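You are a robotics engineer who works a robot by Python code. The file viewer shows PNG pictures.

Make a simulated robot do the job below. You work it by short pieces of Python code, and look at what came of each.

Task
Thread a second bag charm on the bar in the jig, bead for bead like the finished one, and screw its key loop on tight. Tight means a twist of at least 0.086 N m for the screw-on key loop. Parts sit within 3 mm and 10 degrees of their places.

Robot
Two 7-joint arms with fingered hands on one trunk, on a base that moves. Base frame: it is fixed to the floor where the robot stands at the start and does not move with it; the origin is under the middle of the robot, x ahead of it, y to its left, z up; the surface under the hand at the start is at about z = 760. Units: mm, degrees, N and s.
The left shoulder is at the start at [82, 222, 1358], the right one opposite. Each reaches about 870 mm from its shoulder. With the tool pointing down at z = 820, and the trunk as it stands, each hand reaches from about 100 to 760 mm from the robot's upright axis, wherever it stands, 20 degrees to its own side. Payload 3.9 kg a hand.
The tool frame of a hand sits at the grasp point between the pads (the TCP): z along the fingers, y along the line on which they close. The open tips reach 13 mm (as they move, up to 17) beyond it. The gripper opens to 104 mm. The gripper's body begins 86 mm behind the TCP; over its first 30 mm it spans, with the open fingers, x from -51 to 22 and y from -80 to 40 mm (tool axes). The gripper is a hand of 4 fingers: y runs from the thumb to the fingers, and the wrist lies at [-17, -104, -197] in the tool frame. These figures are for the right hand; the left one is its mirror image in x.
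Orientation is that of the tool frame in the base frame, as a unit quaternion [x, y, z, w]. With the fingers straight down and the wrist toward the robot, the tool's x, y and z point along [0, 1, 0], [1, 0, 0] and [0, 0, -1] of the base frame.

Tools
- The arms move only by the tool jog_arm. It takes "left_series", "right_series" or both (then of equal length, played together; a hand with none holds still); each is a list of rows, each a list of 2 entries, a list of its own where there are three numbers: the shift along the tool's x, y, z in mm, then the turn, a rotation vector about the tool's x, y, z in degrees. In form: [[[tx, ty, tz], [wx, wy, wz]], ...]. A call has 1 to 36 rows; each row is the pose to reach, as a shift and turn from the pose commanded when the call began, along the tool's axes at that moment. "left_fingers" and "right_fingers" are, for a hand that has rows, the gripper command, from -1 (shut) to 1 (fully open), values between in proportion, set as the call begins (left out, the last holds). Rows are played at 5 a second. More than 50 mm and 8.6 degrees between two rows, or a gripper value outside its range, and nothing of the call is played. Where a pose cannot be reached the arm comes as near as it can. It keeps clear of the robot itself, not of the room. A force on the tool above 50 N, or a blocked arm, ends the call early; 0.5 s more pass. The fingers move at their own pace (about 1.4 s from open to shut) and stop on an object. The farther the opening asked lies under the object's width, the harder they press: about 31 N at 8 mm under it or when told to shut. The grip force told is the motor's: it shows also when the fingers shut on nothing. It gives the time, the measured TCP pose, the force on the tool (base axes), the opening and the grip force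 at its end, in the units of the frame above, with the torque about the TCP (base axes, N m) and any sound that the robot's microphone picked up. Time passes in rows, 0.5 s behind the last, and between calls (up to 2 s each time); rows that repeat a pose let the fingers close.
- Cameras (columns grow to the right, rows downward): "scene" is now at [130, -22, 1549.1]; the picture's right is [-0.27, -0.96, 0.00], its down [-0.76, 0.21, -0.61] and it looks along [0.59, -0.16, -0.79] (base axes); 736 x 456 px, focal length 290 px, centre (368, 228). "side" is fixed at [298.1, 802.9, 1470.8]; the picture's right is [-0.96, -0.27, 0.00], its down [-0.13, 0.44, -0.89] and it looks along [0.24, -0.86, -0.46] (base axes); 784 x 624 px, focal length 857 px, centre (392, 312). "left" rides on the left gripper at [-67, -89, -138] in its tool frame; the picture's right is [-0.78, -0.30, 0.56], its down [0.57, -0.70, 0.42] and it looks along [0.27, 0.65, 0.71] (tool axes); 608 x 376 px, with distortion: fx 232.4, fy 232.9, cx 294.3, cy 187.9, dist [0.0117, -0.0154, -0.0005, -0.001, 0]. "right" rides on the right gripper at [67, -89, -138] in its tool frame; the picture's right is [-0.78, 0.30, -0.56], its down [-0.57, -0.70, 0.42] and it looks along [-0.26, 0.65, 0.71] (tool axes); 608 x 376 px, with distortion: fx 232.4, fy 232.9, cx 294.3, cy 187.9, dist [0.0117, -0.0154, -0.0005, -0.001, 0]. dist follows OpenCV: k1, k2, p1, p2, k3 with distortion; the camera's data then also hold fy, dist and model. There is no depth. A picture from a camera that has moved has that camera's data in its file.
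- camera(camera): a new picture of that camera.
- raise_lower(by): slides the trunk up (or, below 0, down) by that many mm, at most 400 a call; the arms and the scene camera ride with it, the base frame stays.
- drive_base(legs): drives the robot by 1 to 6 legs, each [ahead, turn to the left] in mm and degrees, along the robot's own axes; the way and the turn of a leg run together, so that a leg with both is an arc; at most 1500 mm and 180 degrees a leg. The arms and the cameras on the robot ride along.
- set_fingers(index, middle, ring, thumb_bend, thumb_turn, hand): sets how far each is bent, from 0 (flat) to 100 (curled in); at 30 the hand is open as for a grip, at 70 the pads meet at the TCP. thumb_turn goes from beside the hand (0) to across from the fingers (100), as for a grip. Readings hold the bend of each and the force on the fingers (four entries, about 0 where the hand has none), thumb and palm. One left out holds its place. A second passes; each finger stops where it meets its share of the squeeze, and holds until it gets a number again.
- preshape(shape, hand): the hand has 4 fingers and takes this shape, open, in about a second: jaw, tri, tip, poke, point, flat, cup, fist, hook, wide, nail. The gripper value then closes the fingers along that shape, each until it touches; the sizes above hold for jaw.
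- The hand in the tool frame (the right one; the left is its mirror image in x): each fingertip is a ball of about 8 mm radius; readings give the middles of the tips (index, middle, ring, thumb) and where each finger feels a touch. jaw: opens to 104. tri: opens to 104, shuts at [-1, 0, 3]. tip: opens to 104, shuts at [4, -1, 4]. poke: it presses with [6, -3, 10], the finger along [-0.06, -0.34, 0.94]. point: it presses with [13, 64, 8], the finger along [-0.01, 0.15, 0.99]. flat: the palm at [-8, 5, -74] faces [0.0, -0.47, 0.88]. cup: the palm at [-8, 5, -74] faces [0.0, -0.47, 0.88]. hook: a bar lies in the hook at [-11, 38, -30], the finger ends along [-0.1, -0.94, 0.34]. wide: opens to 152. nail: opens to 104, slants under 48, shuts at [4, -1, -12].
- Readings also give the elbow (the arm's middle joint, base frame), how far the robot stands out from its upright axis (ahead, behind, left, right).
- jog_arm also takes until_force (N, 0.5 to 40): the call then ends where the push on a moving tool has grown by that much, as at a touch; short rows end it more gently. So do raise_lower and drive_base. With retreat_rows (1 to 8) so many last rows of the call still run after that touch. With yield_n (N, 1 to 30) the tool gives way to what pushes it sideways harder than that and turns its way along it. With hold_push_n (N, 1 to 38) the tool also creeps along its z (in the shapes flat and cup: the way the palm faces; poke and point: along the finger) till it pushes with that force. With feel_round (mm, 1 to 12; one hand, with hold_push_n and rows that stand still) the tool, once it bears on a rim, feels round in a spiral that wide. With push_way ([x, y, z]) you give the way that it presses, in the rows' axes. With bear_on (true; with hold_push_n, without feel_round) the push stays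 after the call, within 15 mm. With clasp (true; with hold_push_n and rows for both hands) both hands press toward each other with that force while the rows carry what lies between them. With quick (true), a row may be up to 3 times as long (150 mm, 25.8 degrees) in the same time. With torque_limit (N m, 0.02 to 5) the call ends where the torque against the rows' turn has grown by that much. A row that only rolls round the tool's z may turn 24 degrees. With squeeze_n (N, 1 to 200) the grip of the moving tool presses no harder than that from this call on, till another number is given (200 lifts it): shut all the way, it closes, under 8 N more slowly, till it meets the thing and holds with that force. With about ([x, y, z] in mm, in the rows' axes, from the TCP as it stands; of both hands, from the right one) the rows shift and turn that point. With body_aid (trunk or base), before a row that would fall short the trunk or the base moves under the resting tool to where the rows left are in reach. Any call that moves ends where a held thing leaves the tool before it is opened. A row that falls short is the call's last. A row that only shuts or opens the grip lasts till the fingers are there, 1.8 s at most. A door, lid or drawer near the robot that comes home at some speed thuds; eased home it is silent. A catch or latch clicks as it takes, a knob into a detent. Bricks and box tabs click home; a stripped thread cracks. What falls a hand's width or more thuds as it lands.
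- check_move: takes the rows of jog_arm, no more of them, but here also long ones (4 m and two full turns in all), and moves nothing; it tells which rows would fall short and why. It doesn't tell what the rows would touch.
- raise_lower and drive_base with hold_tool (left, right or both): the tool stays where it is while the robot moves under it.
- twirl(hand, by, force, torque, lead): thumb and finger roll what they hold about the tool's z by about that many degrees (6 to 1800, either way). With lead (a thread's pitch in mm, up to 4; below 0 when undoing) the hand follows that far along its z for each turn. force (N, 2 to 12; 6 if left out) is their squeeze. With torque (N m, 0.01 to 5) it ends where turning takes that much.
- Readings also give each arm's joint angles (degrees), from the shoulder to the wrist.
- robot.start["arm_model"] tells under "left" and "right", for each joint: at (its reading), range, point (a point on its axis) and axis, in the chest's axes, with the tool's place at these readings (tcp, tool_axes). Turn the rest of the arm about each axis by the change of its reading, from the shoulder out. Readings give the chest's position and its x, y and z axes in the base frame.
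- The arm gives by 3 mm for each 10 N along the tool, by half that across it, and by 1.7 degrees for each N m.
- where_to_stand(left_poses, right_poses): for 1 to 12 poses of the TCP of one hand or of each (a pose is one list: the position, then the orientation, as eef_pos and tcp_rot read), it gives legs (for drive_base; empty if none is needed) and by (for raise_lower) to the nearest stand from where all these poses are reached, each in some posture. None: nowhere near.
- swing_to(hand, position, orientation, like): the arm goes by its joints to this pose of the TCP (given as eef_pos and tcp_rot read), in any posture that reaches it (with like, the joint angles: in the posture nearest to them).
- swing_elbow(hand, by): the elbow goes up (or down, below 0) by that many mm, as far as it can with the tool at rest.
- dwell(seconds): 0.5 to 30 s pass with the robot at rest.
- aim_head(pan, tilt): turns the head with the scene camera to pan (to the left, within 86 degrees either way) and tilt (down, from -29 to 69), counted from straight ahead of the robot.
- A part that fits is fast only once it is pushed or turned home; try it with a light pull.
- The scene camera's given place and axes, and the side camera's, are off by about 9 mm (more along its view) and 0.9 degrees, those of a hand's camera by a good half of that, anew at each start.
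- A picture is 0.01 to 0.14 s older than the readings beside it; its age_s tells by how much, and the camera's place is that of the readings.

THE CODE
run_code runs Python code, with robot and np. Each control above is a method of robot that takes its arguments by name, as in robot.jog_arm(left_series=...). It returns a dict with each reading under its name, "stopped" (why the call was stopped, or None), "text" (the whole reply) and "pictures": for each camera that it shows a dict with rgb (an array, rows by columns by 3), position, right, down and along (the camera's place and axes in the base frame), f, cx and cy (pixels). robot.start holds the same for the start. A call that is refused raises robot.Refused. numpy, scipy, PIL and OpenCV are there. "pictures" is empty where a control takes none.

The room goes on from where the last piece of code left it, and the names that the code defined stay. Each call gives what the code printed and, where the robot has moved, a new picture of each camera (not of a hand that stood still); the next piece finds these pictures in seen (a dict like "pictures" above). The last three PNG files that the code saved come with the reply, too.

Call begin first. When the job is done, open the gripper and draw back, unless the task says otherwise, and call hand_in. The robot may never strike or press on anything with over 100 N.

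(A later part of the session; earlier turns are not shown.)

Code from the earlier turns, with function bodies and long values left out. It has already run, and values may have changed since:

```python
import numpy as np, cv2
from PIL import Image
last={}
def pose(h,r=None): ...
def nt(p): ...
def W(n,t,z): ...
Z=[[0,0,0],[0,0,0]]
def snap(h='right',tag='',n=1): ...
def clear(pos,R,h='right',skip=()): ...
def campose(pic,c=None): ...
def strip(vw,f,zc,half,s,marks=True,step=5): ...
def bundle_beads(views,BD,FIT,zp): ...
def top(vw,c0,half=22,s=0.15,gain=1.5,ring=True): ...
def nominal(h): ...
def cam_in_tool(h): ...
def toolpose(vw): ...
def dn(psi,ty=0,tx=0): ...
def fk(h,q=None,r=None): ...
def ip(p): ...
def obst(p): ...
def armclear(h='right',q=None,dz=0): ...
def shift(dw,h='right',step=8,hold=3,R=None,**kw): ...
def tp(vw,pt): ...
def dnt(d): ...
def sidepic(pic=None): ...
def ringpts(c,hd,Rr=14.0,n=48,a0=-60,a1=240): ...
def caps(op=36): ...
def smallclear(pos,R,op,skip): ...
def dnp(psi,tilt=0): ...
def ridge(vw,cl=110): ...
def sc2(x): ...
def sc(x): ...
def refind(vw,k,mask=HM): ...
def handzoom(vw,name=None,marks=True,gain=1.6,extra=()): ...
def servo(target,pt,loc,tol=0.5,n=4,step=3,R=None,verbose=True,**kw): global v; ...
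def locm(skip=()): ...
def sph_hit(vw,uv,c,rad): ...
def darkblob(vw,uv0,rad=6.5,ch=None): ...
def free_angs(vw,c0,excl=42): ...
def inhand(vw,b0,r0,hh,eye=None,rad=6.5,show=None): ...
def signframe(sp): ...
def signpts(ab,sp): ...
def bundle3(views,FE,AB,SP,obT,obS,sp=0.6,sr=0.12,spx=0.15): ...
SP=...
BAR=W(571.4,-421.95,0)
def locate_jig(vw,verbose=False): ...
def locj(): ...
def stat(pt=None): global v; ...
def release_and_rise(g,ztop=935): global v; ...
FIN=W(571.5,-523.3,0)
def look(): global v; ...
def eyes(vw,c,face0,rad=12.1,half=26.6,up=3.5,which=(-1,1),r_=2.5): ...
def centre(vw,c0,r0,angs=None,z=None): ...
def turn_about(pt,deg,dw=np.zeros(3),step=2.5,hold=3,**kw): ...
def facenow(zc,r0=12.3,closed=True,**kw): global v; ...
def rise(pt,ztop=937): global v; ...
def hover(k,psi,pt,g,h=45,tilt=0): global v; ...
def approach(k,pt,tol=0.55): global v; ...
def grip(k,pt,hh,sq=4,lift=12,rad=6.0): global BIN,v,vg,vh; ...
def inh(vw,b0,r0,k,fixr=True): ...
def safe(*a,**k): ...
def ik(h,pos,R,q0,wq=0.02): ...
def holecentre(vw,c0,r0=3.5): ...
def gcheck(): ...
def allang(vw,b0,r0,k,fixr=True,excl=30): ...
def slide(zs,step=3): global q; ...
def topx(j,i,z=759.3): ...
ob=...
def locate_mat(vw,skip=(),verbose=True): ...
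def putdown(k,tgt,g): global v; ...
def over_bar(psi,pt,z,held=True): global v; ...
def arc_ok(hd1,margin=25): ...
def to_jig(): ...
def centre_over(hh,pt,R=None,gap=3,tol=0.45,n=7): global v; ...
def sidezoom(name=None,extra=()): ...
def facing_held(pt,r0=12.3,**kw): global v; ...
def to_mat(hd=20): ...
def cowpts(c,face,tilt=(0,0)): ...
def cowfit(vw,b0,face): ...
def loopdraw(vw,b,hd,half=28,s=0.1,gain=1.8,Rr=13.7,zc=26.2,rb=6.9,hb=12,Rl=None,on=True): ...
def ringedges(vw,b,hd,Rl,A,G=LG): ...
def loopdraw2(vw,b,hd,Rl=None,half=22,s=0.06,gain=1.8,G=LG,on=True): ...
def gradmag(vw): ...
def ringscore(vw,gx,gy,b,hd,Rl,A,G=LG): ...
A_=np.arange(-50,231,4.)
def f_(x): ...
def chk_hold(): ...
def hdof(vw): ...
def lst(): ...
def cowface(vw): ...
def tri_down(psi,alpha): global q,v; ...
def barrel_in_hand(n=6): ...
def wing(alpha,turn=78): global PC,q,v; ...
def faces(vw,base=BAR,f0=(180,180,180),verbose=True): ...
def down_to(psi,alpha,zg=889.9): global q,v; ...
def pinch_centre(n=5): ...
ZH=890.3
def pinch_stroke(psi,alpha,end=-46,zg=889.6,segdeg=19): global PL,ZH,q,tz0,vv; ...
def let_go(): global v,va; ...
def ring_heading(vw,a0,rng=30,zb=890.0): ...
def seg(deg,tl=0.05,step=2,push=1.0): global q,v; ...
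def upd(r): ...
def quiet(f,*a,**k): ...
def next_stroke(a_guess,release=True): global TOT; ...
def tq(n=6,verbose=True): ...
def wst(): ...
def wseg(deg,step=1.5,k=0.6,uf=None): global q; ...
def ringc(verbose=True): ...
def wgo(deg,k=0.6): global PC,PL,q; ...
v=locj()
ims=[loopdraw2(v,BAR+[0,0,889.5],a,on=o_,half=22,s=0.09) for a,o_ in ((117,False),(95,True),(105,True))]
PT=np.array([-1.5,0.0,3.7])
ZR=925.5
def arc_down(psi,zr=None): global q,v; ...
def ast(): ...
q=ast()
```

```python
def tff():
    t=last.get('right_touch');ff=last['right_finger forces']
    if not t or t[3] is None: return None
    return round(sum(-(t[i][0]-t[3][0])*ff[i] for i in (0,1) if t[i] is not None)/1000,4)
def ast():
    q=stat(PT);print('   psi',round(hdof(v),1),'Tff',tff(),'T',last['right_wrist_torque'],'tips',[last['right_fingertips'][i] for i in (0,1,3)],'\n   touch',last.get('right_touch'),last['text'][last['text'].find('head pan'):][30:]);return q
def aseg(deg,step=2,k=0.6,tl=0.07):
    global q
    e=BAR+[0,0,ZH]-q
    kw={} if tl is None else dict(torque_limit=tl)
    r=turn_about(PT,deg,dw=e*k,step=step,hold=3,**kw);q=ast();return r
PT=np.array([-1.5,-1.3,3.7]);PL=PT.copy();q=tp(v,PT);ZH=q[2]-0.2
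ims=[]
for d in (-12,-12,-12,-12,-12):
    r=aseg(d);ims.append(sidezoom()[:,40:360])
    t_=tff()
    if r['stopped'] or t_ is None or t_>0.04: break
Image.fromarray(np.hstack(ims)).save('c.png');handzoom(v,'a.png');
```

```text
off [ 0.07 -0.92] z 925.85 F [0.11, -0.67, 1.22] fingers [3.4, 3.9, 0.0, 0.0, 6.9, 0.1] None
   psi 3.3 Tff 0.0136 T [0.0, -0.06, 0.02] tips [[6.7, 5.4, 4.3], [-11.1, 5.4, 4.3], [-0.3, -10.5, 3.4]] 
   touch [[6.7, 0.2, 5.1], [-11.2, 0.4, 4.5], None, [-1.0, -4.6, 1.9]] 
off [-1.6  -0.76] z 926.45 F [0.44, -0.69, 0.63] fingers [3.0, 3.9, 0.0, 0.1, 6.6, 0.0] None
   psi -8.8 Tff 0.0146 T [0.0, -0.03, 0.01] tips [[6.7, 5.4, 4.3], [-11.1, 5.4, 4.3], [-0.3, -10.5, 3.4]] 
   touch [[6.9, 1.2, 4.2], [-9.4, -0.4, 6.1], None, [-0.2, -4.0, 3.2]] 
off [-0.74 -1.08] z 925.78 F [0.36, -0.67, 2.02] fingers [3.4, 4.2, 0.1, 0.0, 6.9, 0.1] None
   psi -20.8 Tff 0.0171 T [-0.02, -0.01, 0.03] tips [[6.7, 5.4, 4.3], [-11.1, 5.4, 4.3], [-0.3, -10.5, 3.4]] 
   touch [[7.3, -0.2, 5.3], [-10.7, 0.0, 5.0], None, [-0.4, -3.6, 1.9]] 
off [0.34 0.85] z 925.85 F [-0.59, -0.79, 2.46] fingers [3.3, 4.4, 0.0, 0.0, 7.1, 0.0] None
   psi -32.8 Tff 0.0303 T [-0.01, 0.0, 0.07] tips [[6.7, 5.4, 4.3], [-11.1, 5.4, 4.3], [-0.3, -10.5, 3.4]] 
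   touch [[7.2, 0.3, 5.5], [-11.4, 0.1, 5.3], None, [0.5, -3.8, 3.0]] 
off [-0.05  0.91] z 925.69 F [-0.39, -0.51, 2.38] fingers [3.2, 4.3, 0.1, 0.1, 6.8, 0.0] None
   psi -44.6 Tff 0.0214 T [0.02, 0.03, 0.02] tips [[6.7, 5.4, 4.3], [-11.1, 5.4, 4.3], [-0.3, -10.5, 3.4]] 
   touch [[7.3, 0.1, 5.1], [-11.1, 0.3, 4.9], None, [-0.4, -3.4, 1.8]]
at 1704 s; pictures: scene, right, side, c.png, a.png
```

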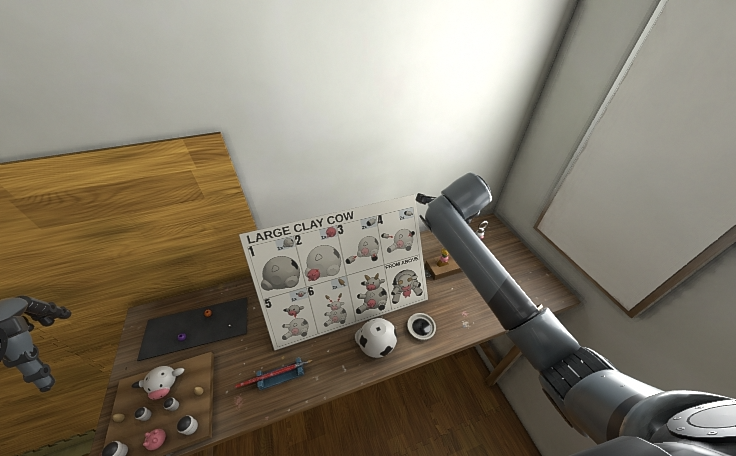

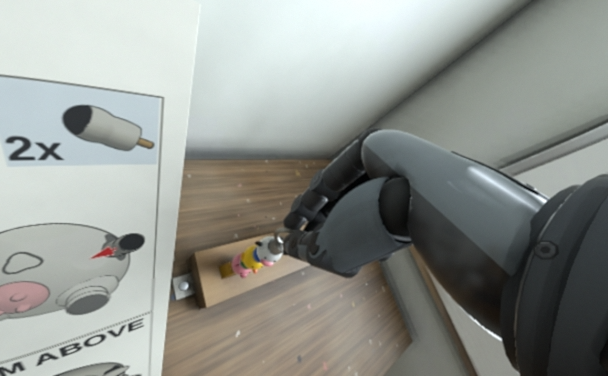

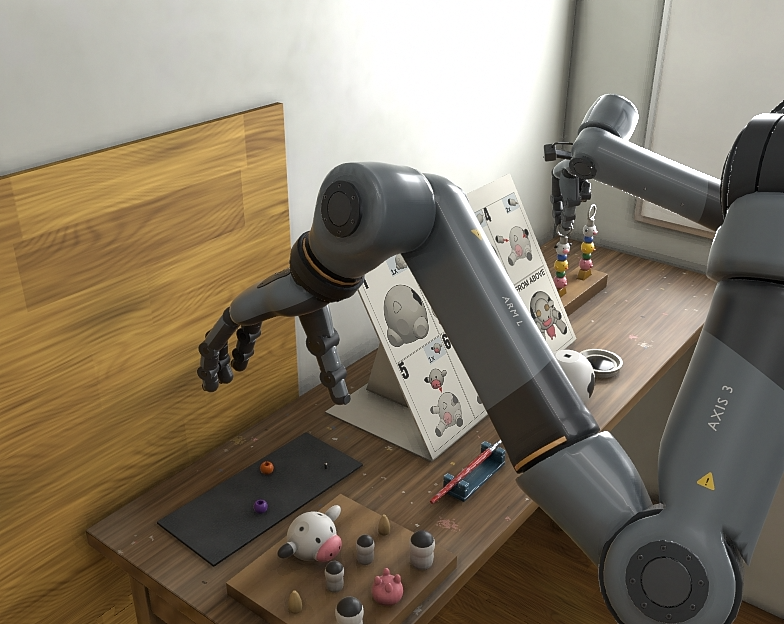

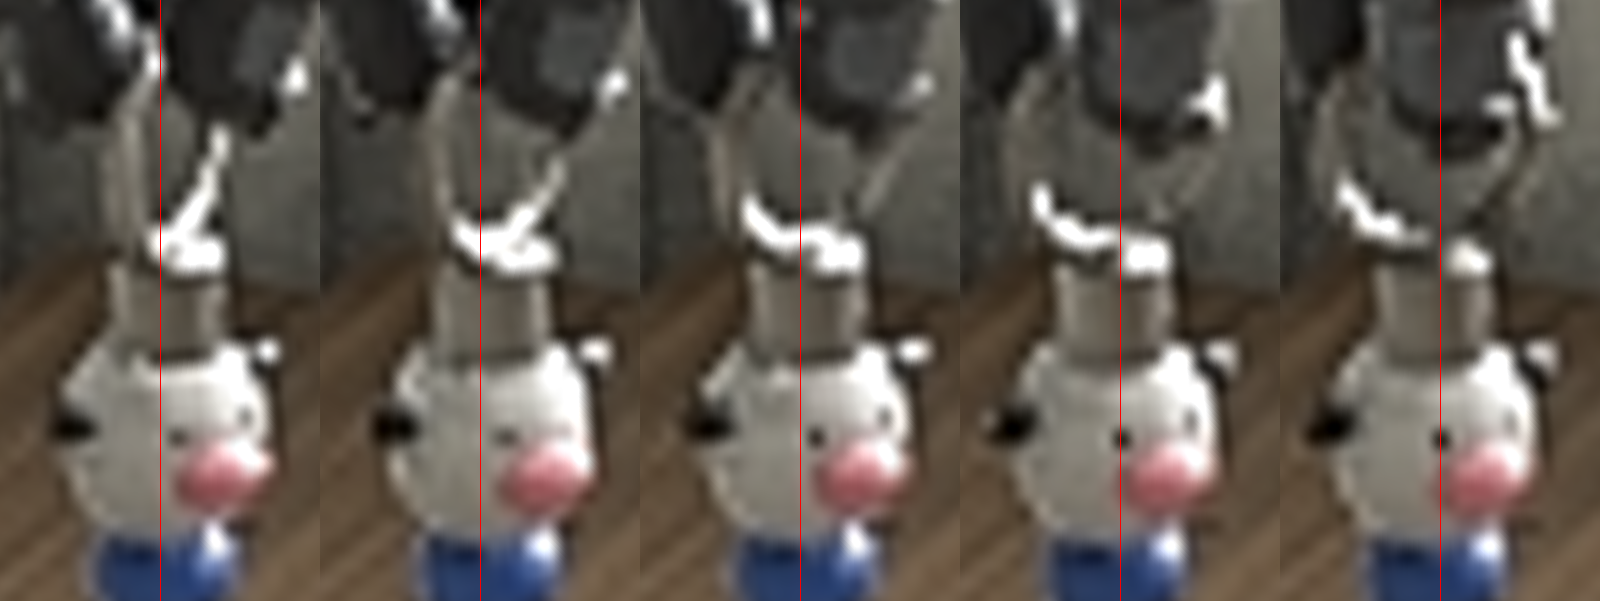

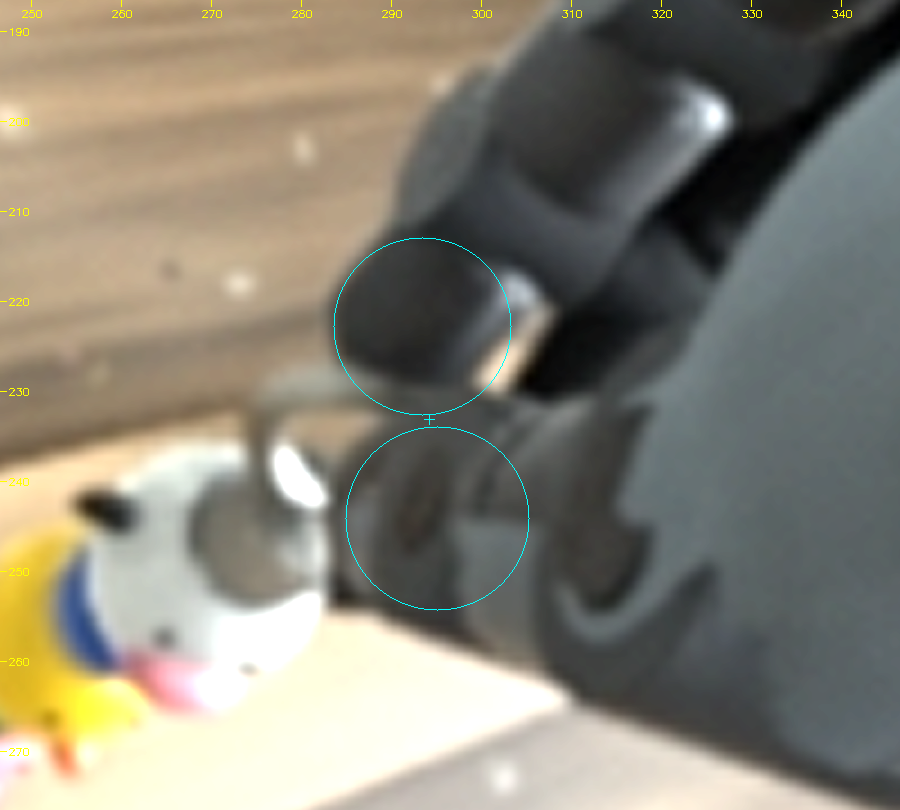

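```python
tq(8)
print(SP)
o,e1,up=signframe(SP);print(nt(o),dnt(e1),dnt(up))
```

```text
Tz 0.0164 +- 0.0064 Txy [-0.01 -0.01] F [-0.31 -0.49  2.41] ff [3.4, 4.0] 6.8 touch [[7.1, 0.1, 4.8], [-10.9, 0.4, 5.6], None, [-0.4, -4.2, 2.8]]
[485.06  29.95  -0.38]
[ 485.06 -340.    760.  ] [-0.01 -1.   -0.  ] [ 0.5  -0.    0.87]
at 1708 s; pictures: scene, side
```

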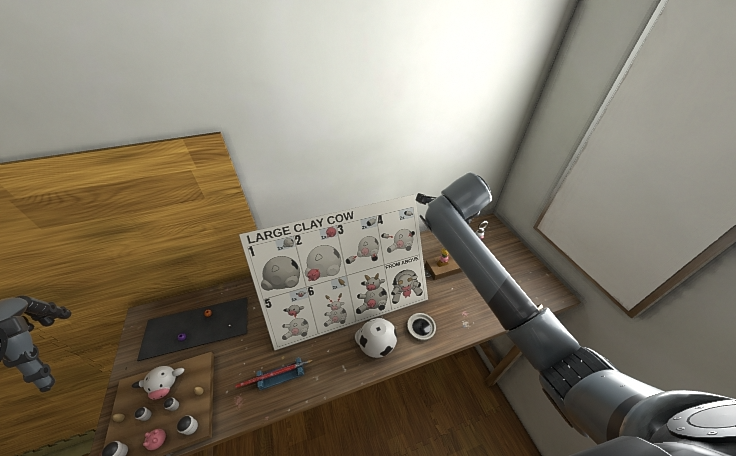

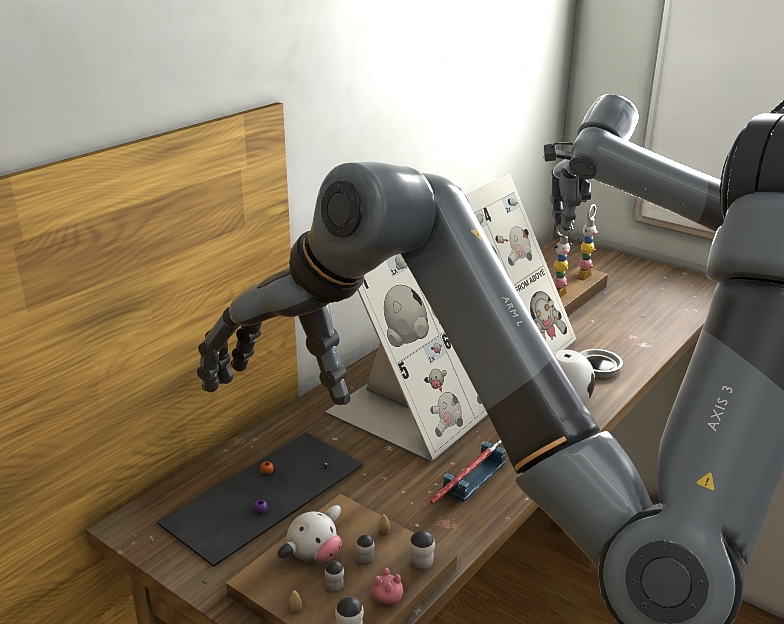

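```python
print(armclear(),last['right_elbow'],last['right_joint angles'])
for psi in (-45,-55,-65,-75,-85,-95,75,85,95,105,115,125,135):
    R=dn(psi);pos=BAR+[0,0,925.7]-R.apply(PT)
    c=clear(pos,R);c={k:int(x) for k,x in sorted(c.items(),key=lambda a:a[1])[:3]}
    p0,Ra=pose('right');dd=psi-hdof(v);n=int(np.ceil(abs(dd)/8))
    rows=[]
    for i in range(1,n+1):
        Ri=dn(hdof(v)+dd*i/n);pi_=BAR+[0,0,925.7]-Ri.apply(PT)
        rows.append([list(map(float,Ra.inv().apply(pi_-p0))),list(map(float,(Ra.inv()*Ri).as_rotvec(degrees=True)))])
    t=robot.check_move(right_series=rows)['text'] if rows else ''
    print(psi,c,t[:260].replace('\n',' | '))
```

```text
{'sign': 135, 'table': 202, 'bar': 203, 'back': 211} [8.8, -387.4, 1029.2] [16.5, 26.5, -10.0, 95.4, -0.6, -84.0, 53.4]
-45 {'bar': 13, 'fin': 43, 'sign': 56} every row is in reach | right fingertips at the last pose, as now bent (base frame): [[383.0, -610.0, 925.0], [366.0, -616.0, 925.0], [344.0, -615.0, 993.0], [370.0, -598.0, 926.0]]
-55 {'bar': 13, 'fin': 41, 'sign': 49} every row is in reach | right fingertips at the last pose, as now bent (base frame): [[382.0, -612.0, 925.0], [364.0, -615.0, 925.0], [343.0, -610.0, 993.0], [372.0, -598.0, 926.0]]
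-65 {'bar': 13, 'sign': 35, 'fin': 42} every row is in reach | right fingertips at the last pose, as now bent (base frame): [[381.0, -614.0, 925.0], [363.0, -614.0, 925.0], [343.0, -605.0, 993.0], [373.0, -598.0, 926.0]]
-75 {'bar': 13, 'sign': 22, 'fin': 45} every row is in reach | right fingertips at the last pose, as now bent (base frame): [[380.0, -615.0, 925.0], [362.0, -612.0, 925.0], [344.0, -600.0, 993.0], [375.0, -598.0, 926.0]]
-85 {'bar': 13, 'sign': 15, 'fin': 41} every row is in reach | right fingertips at the last pose, as now bent (base frame): [[378.0, -616.0, 925.0], [361.0, -610.0, 925.0], [346.0, -595.0, 993.0], [376.0, -599.0, 926.0]]
-95 {'bar': 13, 'sign': 13, 'fin': 38} every row is in reach | right fingertips at the last pose, as now bent (base frame): [[376.0, -617.0, 925.0], [361.0, -608.0, 925.0], [348.0, -591.0, 993.0], [377.0, -600.0, 926.0]]
75 {'bar': 13, 'sign': 25, 'fin': 38} every row is in reach | right fingertips at the last pose, as now bent (base frame): [[370.0, -596.0, 925.0], [383.0, -608.0, 925.0], [392.0, -627.0, 993.0], [366.0, -613.0, 926.0]]
85 {'bar': 13, 'sign': 18, 'fin': 36} every row is in reach | right fingertips at the last pose, as now bent (base frame): [[368.0, -596.0, 925.0], [383.0, -606.0, 925.0], [396.0, -623.0, 993.0], [367.0, -614.0, 926.0]]
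95 {'bar': 13, 'sign': 16, 'fin': 36} every row is in reach | right fingertips at the last pose, as now bent (base frame): [[366.0, -597.0, 925.0], [383.0, -604.0, 925.0], [398.0, -619.0, 993.0], [368.0, -615.0, 926.0]]
105 {'bar': 13, 'sign': 18, 'fin': 37} every row is in reach | right fingertips at the last pose, as now bent (base frame): [[365.0, -599.0, 925.0], [382.0, -602.0, 925.0], [400.0, -614.0, 993.0], [370.0, -615.0, 926.0]]
115 {'bar': 13, 'sign': 23, 'fin': 40} right hand would fall short: row 20 (row 20: the arm is stretched; short by 1.0 mm and 3.0 degrees; the last pose is in reach with the trunk moved by -50.0 mm; with body_aid the robot looks for a place from which the rows are in reach) | right fingertips at the 
125 {'bar': 13, 'back': 27, 'sign': 31} right hand would fall short: row 21, 22 (row 21: the arm is stretched; short by 1.0 mm and 5.0 degrees; the last pose is in reach with the trunk moved by -50.0 mm; with body_aid the robot looks for a place from which the rows are in reach) | right fingertips at 
135 {'back': 13, 'bar': 13, 'sign': 36} right hand would fall short: row 21, 22, 23 (row 21: the arm is stretched; short by 1.0 mm and 8.0 degrees; no clear posture reaches the last pose from here; it does with the base 100.0 mm ahead and 0.0 to the left; it does with the tool turned by [-28.0, -12.
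at 1708 s; pictures: scene, side
```

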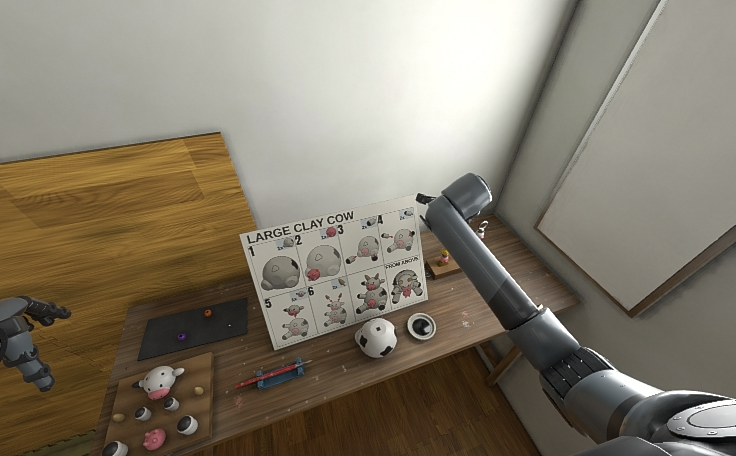

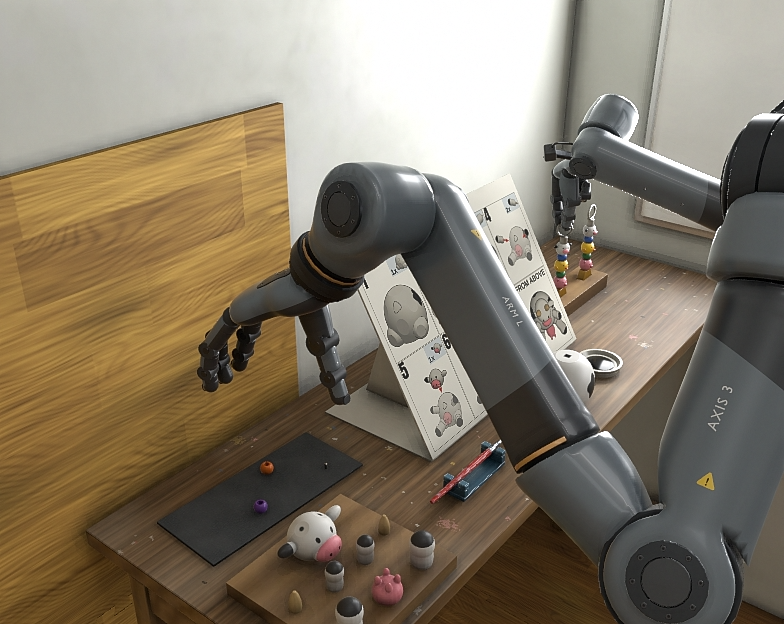

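```python
ims=[]
def chk():
    p,R=pose('right');d=dnt(tp(v,PT)-(p+R.apply(PT)));print('   vis-read',d.round(1),armclear());return d
chk()
for d in (-11,-11,-11):
    r=aseg(d);ims.append(sidezoom()[:,40:360]);chk()
    t_=tff()
    if r['stopped'] or t_ is None or t_>0.045 or np.linalg.norm(last['right_mean force'][:2])>2: break
Image.fromarray(np.hstack(ims)).save('c.png');handzoom(v,'a.png');
```

```text
vis-read [ 1.1 -1.1 -0.5] {'sign': 135, 'table': 202, 'bar': 203, 'back': 211}
off [-0.34 -0.21] z 925.7 F [-0.41, -0.8, 2.27] fingers [3.1, 4.5, 0.0, 0.0, 6.8, 0.0] None
   psi -55.9 Tff 0.0331 T [-0.05, 0.02, -0.03] tips [[6.7, 5.4, 4.3], [-11.1, 5.4, 4.3], [-0.3, -10.5, 3.4]] 
   touch [[6.4, -0.2, 5.3], [-11.1, -0.2, 4.9], None, [0.4, -4.5, 1.6]] 
   vis-read [-0.  -2.4  0.8] {'sign': 120, 'back': 199, 'bar': 201, 'table': 203}
off [-0.58 -0.95] z 926.29 F [-0.22, -0.45, 0.24] fingers [2.6, 4.1, 0.0, 0.1, 6.5, 0.1] None
   psi -66.9 Tff 0.0273 T [-0.03, 0.02, 0.05] tips [[6.7, 5.4, 4.3], [-10.2, 5.8, 4.4], [-0.3, -10.5, 3.4]] 
   touch [[7.0, 0.6, 4.5], [-10.6, 0.1, 4.9], None, [0.3, -3.5, 2.8]] 
   vis-read [-0.5 -2.7 -0.8] {'sign': 104, 'back': 183, 'bar': 201, 'cow': 204}
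off [ 0.49 -0.47] z 926.42 F [-0.42, -0.48, 0.25] fingers [2.6, 4.2, 0.0, 0.0, 6.5, 0.0] None
   psi -77.8 Tff 0.031 T [-0.02, -0.04, 0.03] tips [[6.7, 5.4, 4.3], [-10.2, 5.8, 4.4], [-0.3, -10.5, 3.4]] 
   touch [[6.8, -0.4, 4.7], [-11.1, -0.6, 4.7], None, [0.3, -4.1, 2.7]] 
   vis-read [-0.3 -0.8 -0.5] {'sign': 86, 'back': 164, 'cow': 199, 'bar': 201}
at 1713 s; pictures: scene, right, side, c.png, a.png
```

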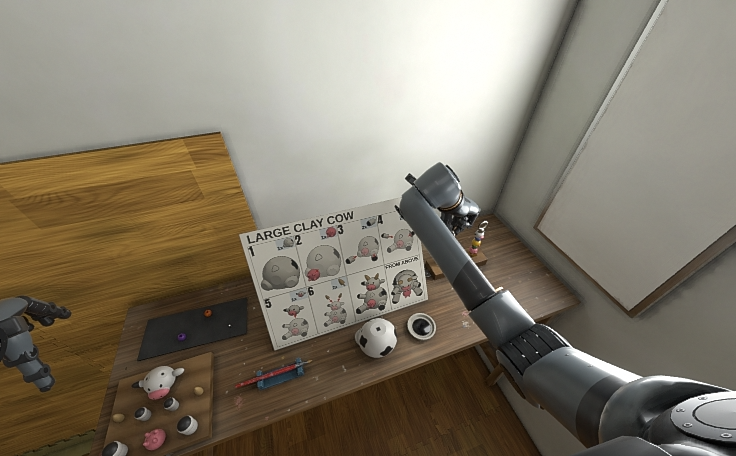

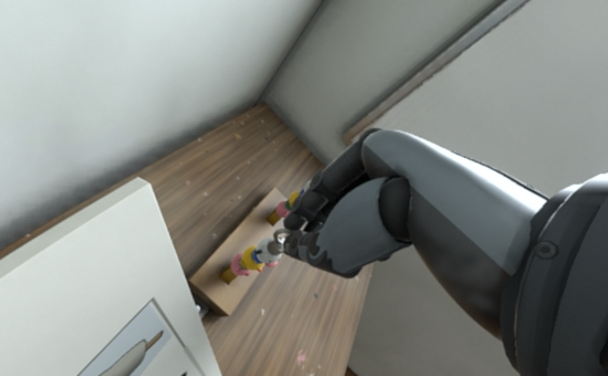

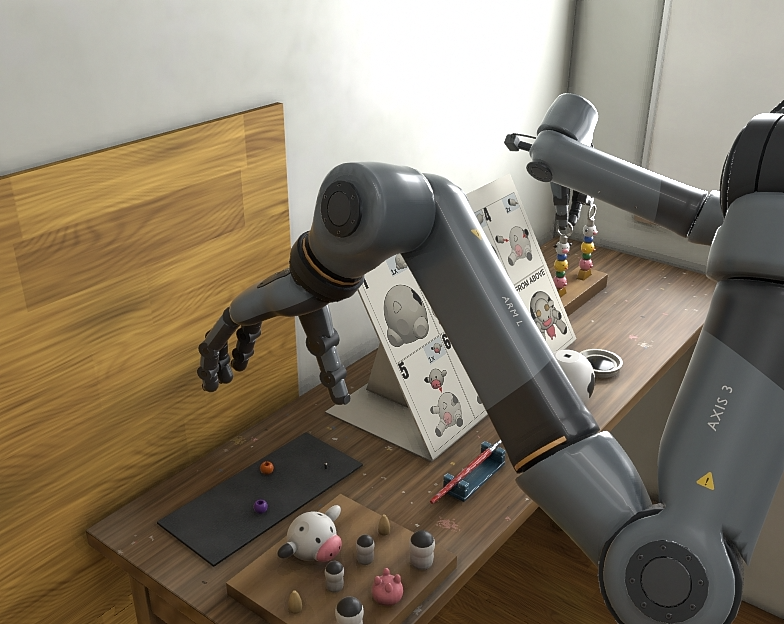

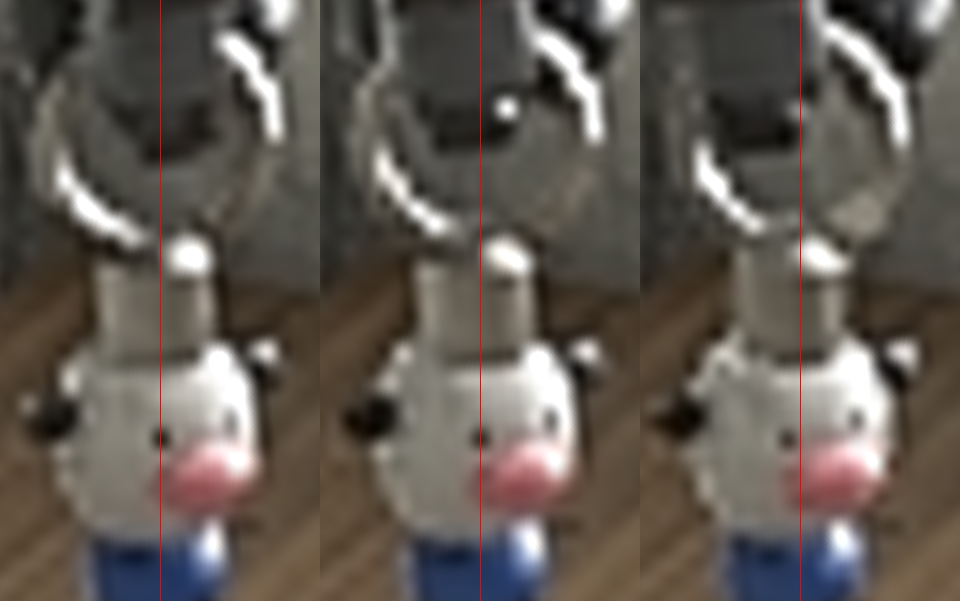

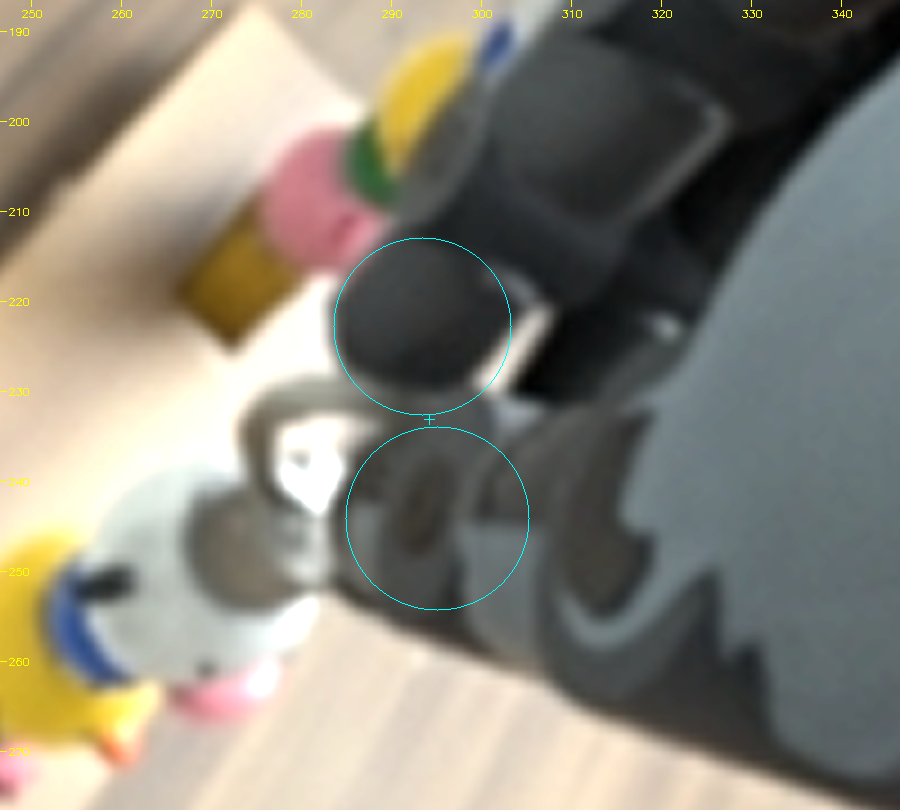

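```python
tq(6)
def arc_open():
    global v
    r=upd(robot.jog_arm(right_series=[Z]*8,right_fingers=-0.6,squeeze_n=20));v=locj()
    print('open',[last['right_fingertips'][i] for i in (0,1,3)],last['right_finger forces']);assert max(last['right_finger forces'])<0.4
arc_open();rise(PT,957)
R=dn(-30);safe(BAR+[0,0,965]-R.apply(PT),R,step=8,astep=5,margin=8)
safe(W(460,-480,965),dn(-30));safe(W(458,-520,900),dn(-25));safe(W(458,-540,862),dn(-22),hold=3)
vw=locate_jig(snap('right','look',6),True);print(nt(campose(vw)[0]))
fa=faces(vw,BAR,(174,175,158));ff_=faces(vw,FIN);print(fa,ff_)
Image.fromarray(np.hstack([strip(vw,BAR,865,(200,520),0.14),strip(vw,FIN,865,(200,520),0.14)])).save('a.png')
```

```text
Tz 0.0228 +- 0.0073 Txy [-0.02  0.01] F [-0.26 -0.11  0.24] ff [2.8, 4.0] 6.6 touch [[7.1, -0.1, 4.9], [-11.0, -0.1, 4.8], None, [0.0, -3.4, 2.1]]
open [[7.7, 17.9, 4.2], [-10.8, 18.6, 4.7], [0.5, -19.0, 3.1]] [0.1, 0.0, 0.1, 0.0, 0.0, 0.0]
risen [ -1.5   -0.16 955.86]
jig 17 0 [ 0.74 -0.67 -1.14  0.11 -0.07  0.09] med 0.06755365747399367
[ 395.16 -439.02  999.79]
pig az 186 side off 0.56 [(171.2, 3.9), (169.6, 4.2)]
chick az 186 side off 0.45 [(158.2, -1.7), (169.9, -1.4)]
cow az 186 side off 0.05 [(144.5, 3.8), (145.6, 2.6)]
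pig az 154 side off 0.25 [(176.7, 2.5), (201.2, -3.0)]
chick az 154 side off -0.19 [(180.5, 3.7), (182.5, 2.8)]
cow az 154 side off 0.18 [(176.8, 3.7), (179.3, 3.6)]
[170.39999999999998, 164.05, 145.05] [188.95, 181.5, 178.05]
at 1727 s; pictures: scene, right, side, a.png
```

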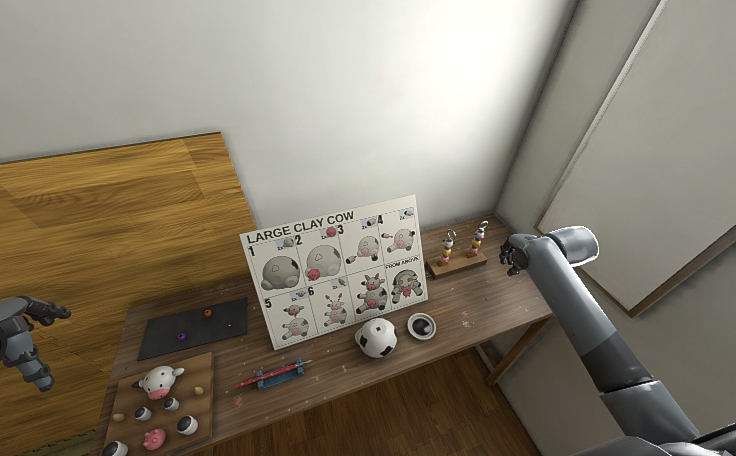

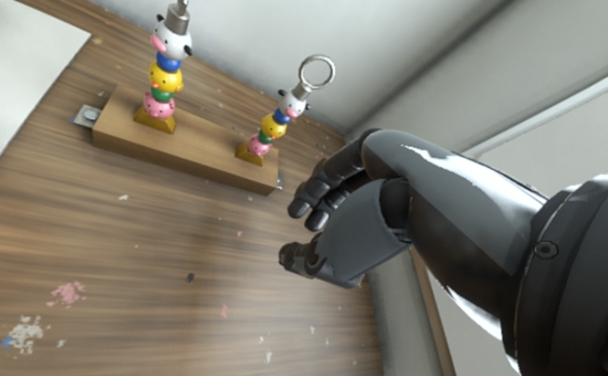

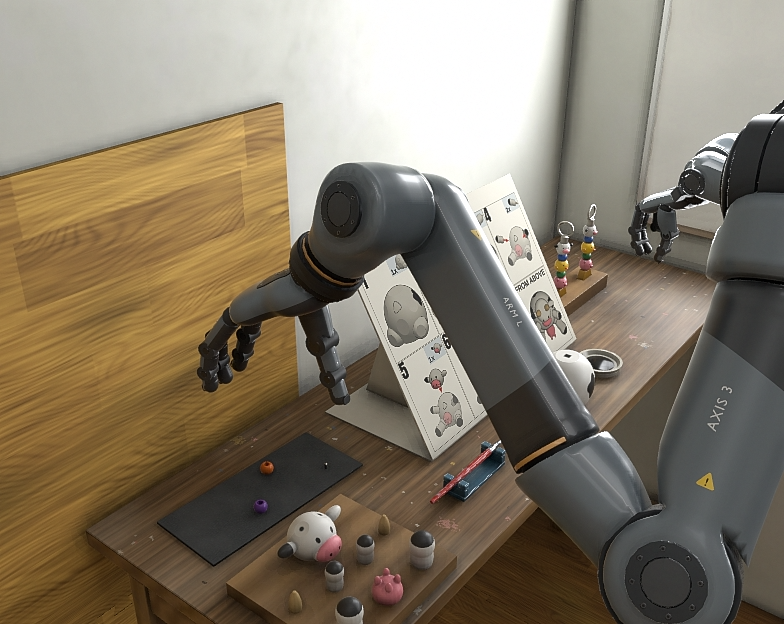

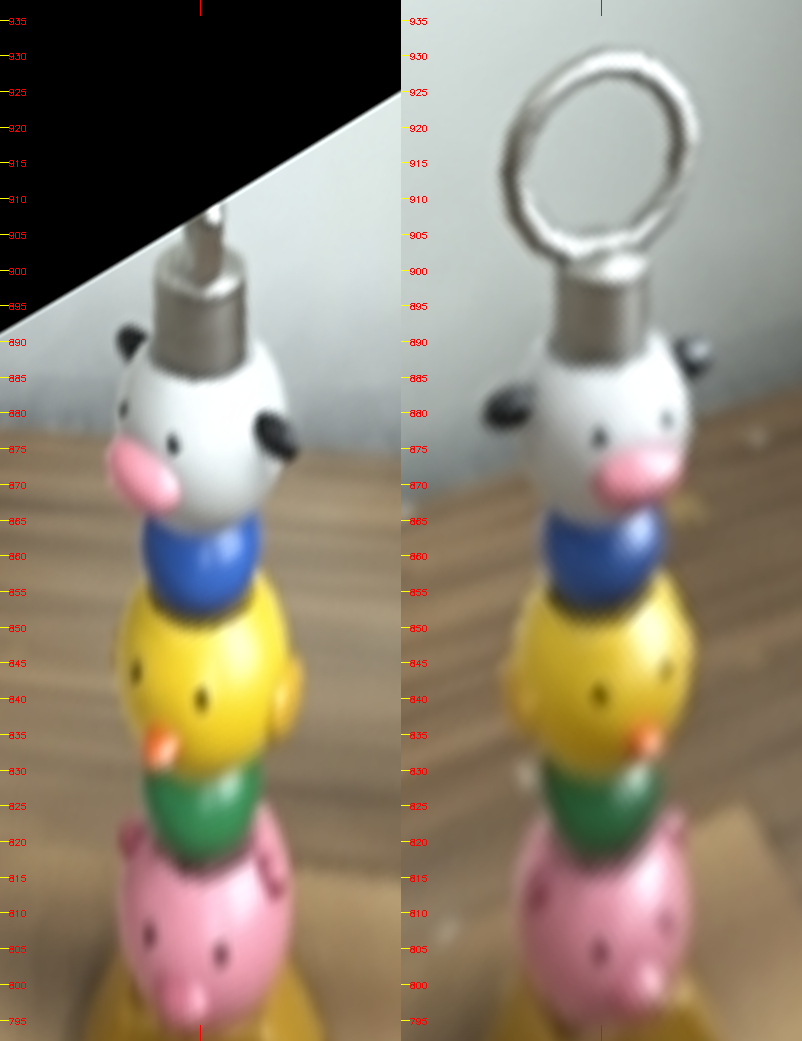

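```python
safe(W(440,-520,860),dn(-40),hold=3)
va_=locate_jig(snap('right','look',8),True);oa=nt(campose(va_)[0]);print(oa)
safe(W(440,-520-101.35,860),dn(-40),hold=3)
vb_=locate_jig(snap('right','look',8),True);ob=nt(campose(vb_)[0]);print(ob+[0,101.35,0])
A_=strip(va_,BAR,855,(200,640),0.125);B_=strip(vb_,FIN,855,(200,640),0.125)
Image.fromarray(np.hstack([A_,B_])).save('a.png')
Image.fromarray(np.hstack([va_['rgb'],vb_['rgb']])).save('b.png')
```

```text
!! goto right err [ 2.53 -0.04  2.4 ] 0.34 None
jig 14 0 [ 1.01  0.88 -0.67  0.1  -0.09  0.13] med 0.041567113809350076
[ 414.33 -403.17 1001.05]
Traceback (most recent call last):
  File "code192", line 3, in <module>
    safe(W(440,-520-101.35,860),dn(-40),hold=3)
    ~~~~^^^^^^^^^^^^^^^^^^^^^^^^^^^^^^^^^^^^^^^
  File "code63", line 4, in safe
    r=_safe0(*a,**k)
  File "code11", line 40, in safe
    assert min(c.values())>=margin,c
           ^^^^^^^^^^^^^^^^^^^^^^^
AssertionError: {'rwall': 9, 'fin': 52, 'table': 84}
at 1729 s; pictures: scene, right, side
```

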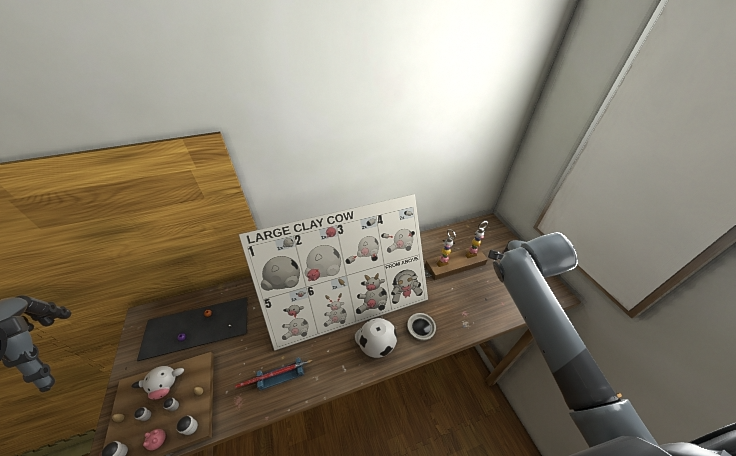

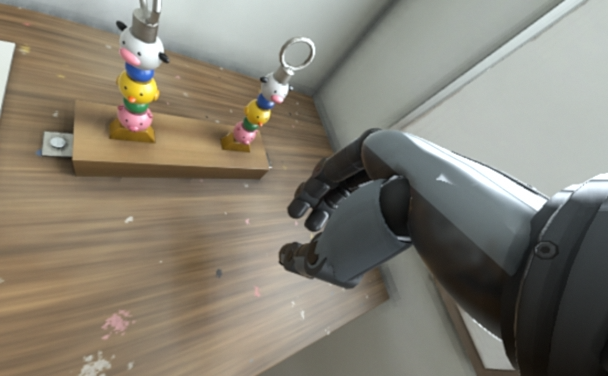

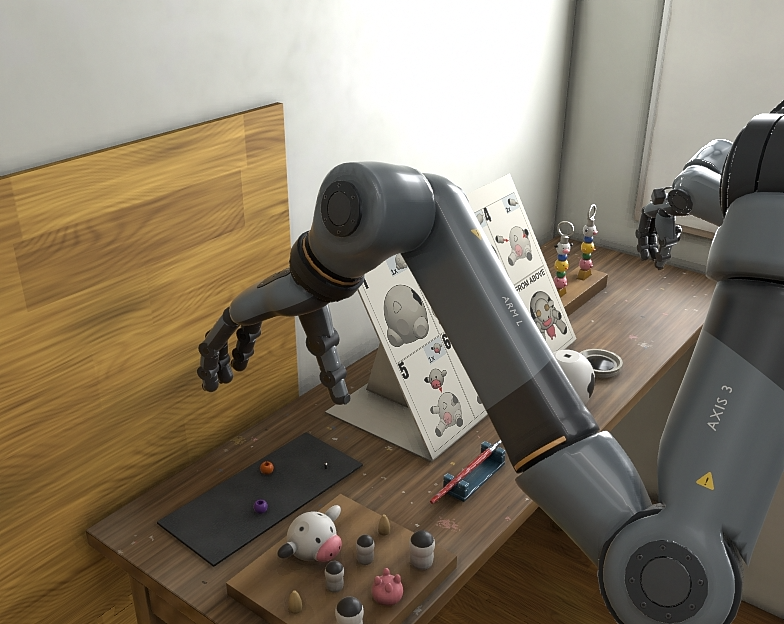

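```python
safe(W(430,-578,880),dn(-30),hold=3)
vb_=locate_jig(snap('right','look',10),True);ob=nt(campose(vb_)[0]);print(ob)
A_=strip(vb_,BAR,855,(200,640),0.125);B_=strip(vb_,FIN,855,(200,640),0.125)
Image.fromarray(np.hstack([A_,B_])).save('a.png')
print(faces(vb_,BAR,(170,164,145)),faces(vb_,FIN))
```

```text
!! goto right err [ 1.73  0.89 -1.6 ] 0.44 None
jig 15 0 [-0.43  1.47 -0.57  0.   -0.11  0.12] med 0.046766703190911585
[ 384.5  -467.73 1019.06]
pig az 194 side off 0.44 [(170.8, 4.1), (169.7, 4.3)]
chick az 194 side off 0.18 [(161.1, 4.2), (158.9, 4.3)]
cow az 194 side off 0.15 [(140.9, 3.7), (141.3, 3.7)]
pig az 163 side off -0.54 [(177.9, 1.0), (180.2, 2.2)]
chick az 163 side off -0.41 [(179.7, 3.8), (178.1, 3.8)]
cow az 163 side off -0.34 [(177.9, 4.0), (179.1, 3.9)]
[170.25, 160.0, 141.10000000000002] [179.05, 178.89999999999998, 178.5]
at 1730 s; pictures: scene, right, side, a.png
```

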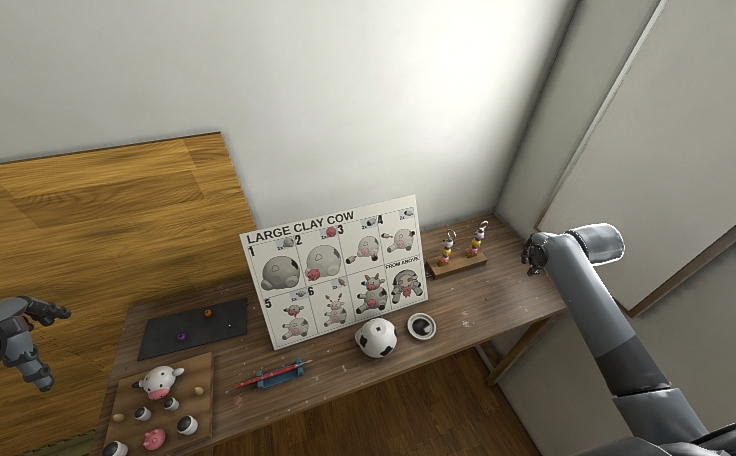

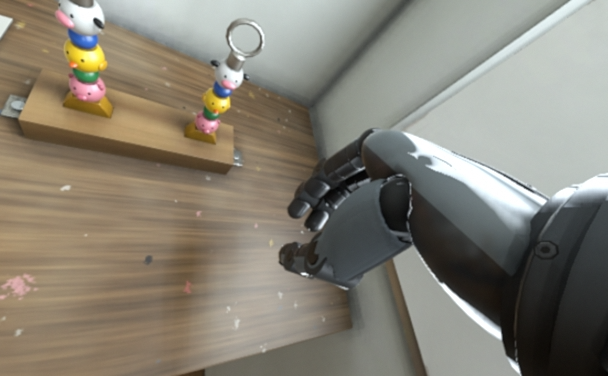

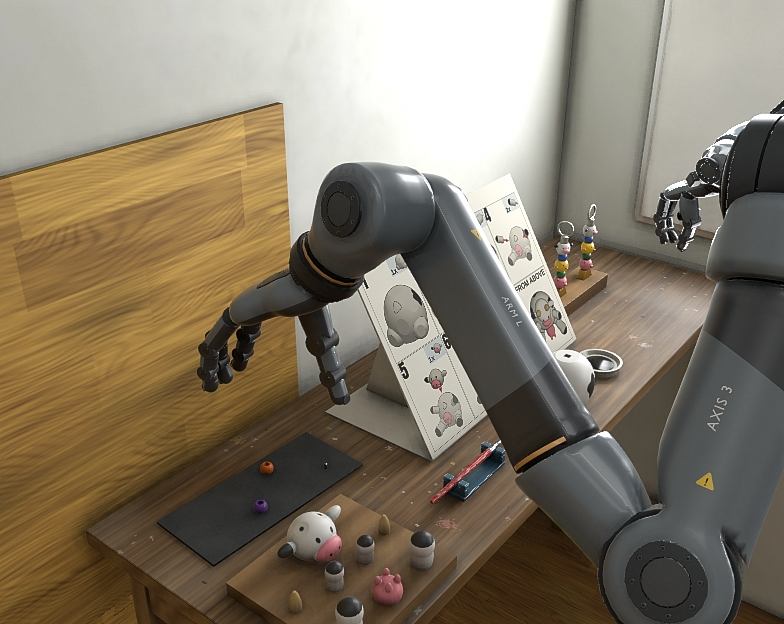

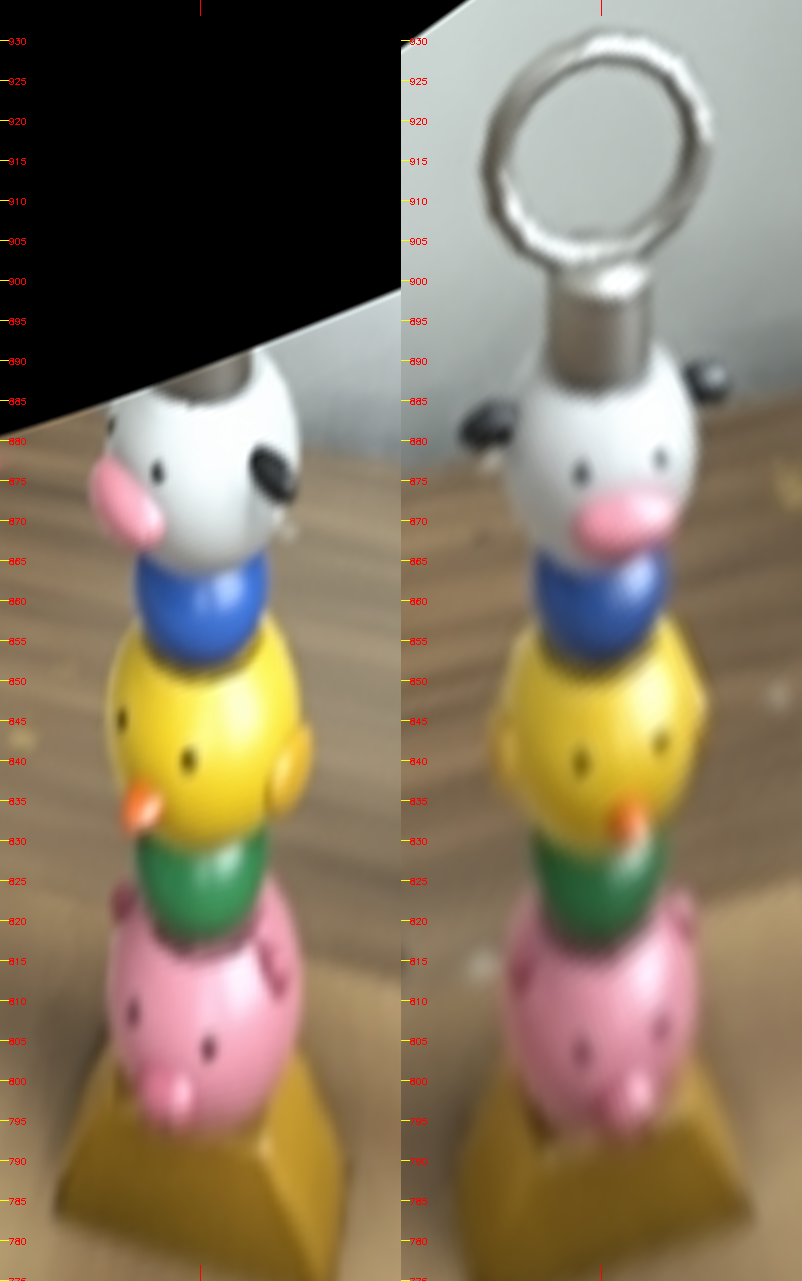

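```python
safe(W(450,-500,930),dn(-20));safe(W(480,-460,975),dn(0))
R=dn(30);safe(BAR+[0,0,970]-R.apply(PT),R,step=15,astep=5,margin=8);print(last['right_elbow'],armclear())
R=dn(65);safe(BAR+[0,0,962]-R.apply(PT),R,step=15,astep=5,margin=8,hold=2);print(last['right_elbow'],armclear())
v=locj();print(dnt(tp(v,PT)-BAR))
ims=[loopdraw2(v,BAR+[0,0,889.3],a,on=o_,half=22,s=0.09) for a,o_ in ((117,False),(5,True),(15,True))]
Image.fromarray(np.hstack(ims)).save('b.png');print(ring_heading(v,10,zb=889.3))
```

```text
!! goto right err [1.97 2.96 1.1 ] 0.34 None
!! goto right err [-2.63 -4.58  0.2 ] 0.52 None
[-22.9, -457.3, 1090.4] {'rwall': 132, 'fin': 194, 'back': 205, 'sign': 209}
!! goto right err [-1.16  3.29 -1.1 ] 0.24 None
[24.5, -474.7, 1121.5] {'rwall': 108, 'back': 155, 'fin': 166, 'sign': 199}
[ -0.39   3.76 960.7 ]
14.0
at 1737 s; pictures: scene, right, side, b.png
```

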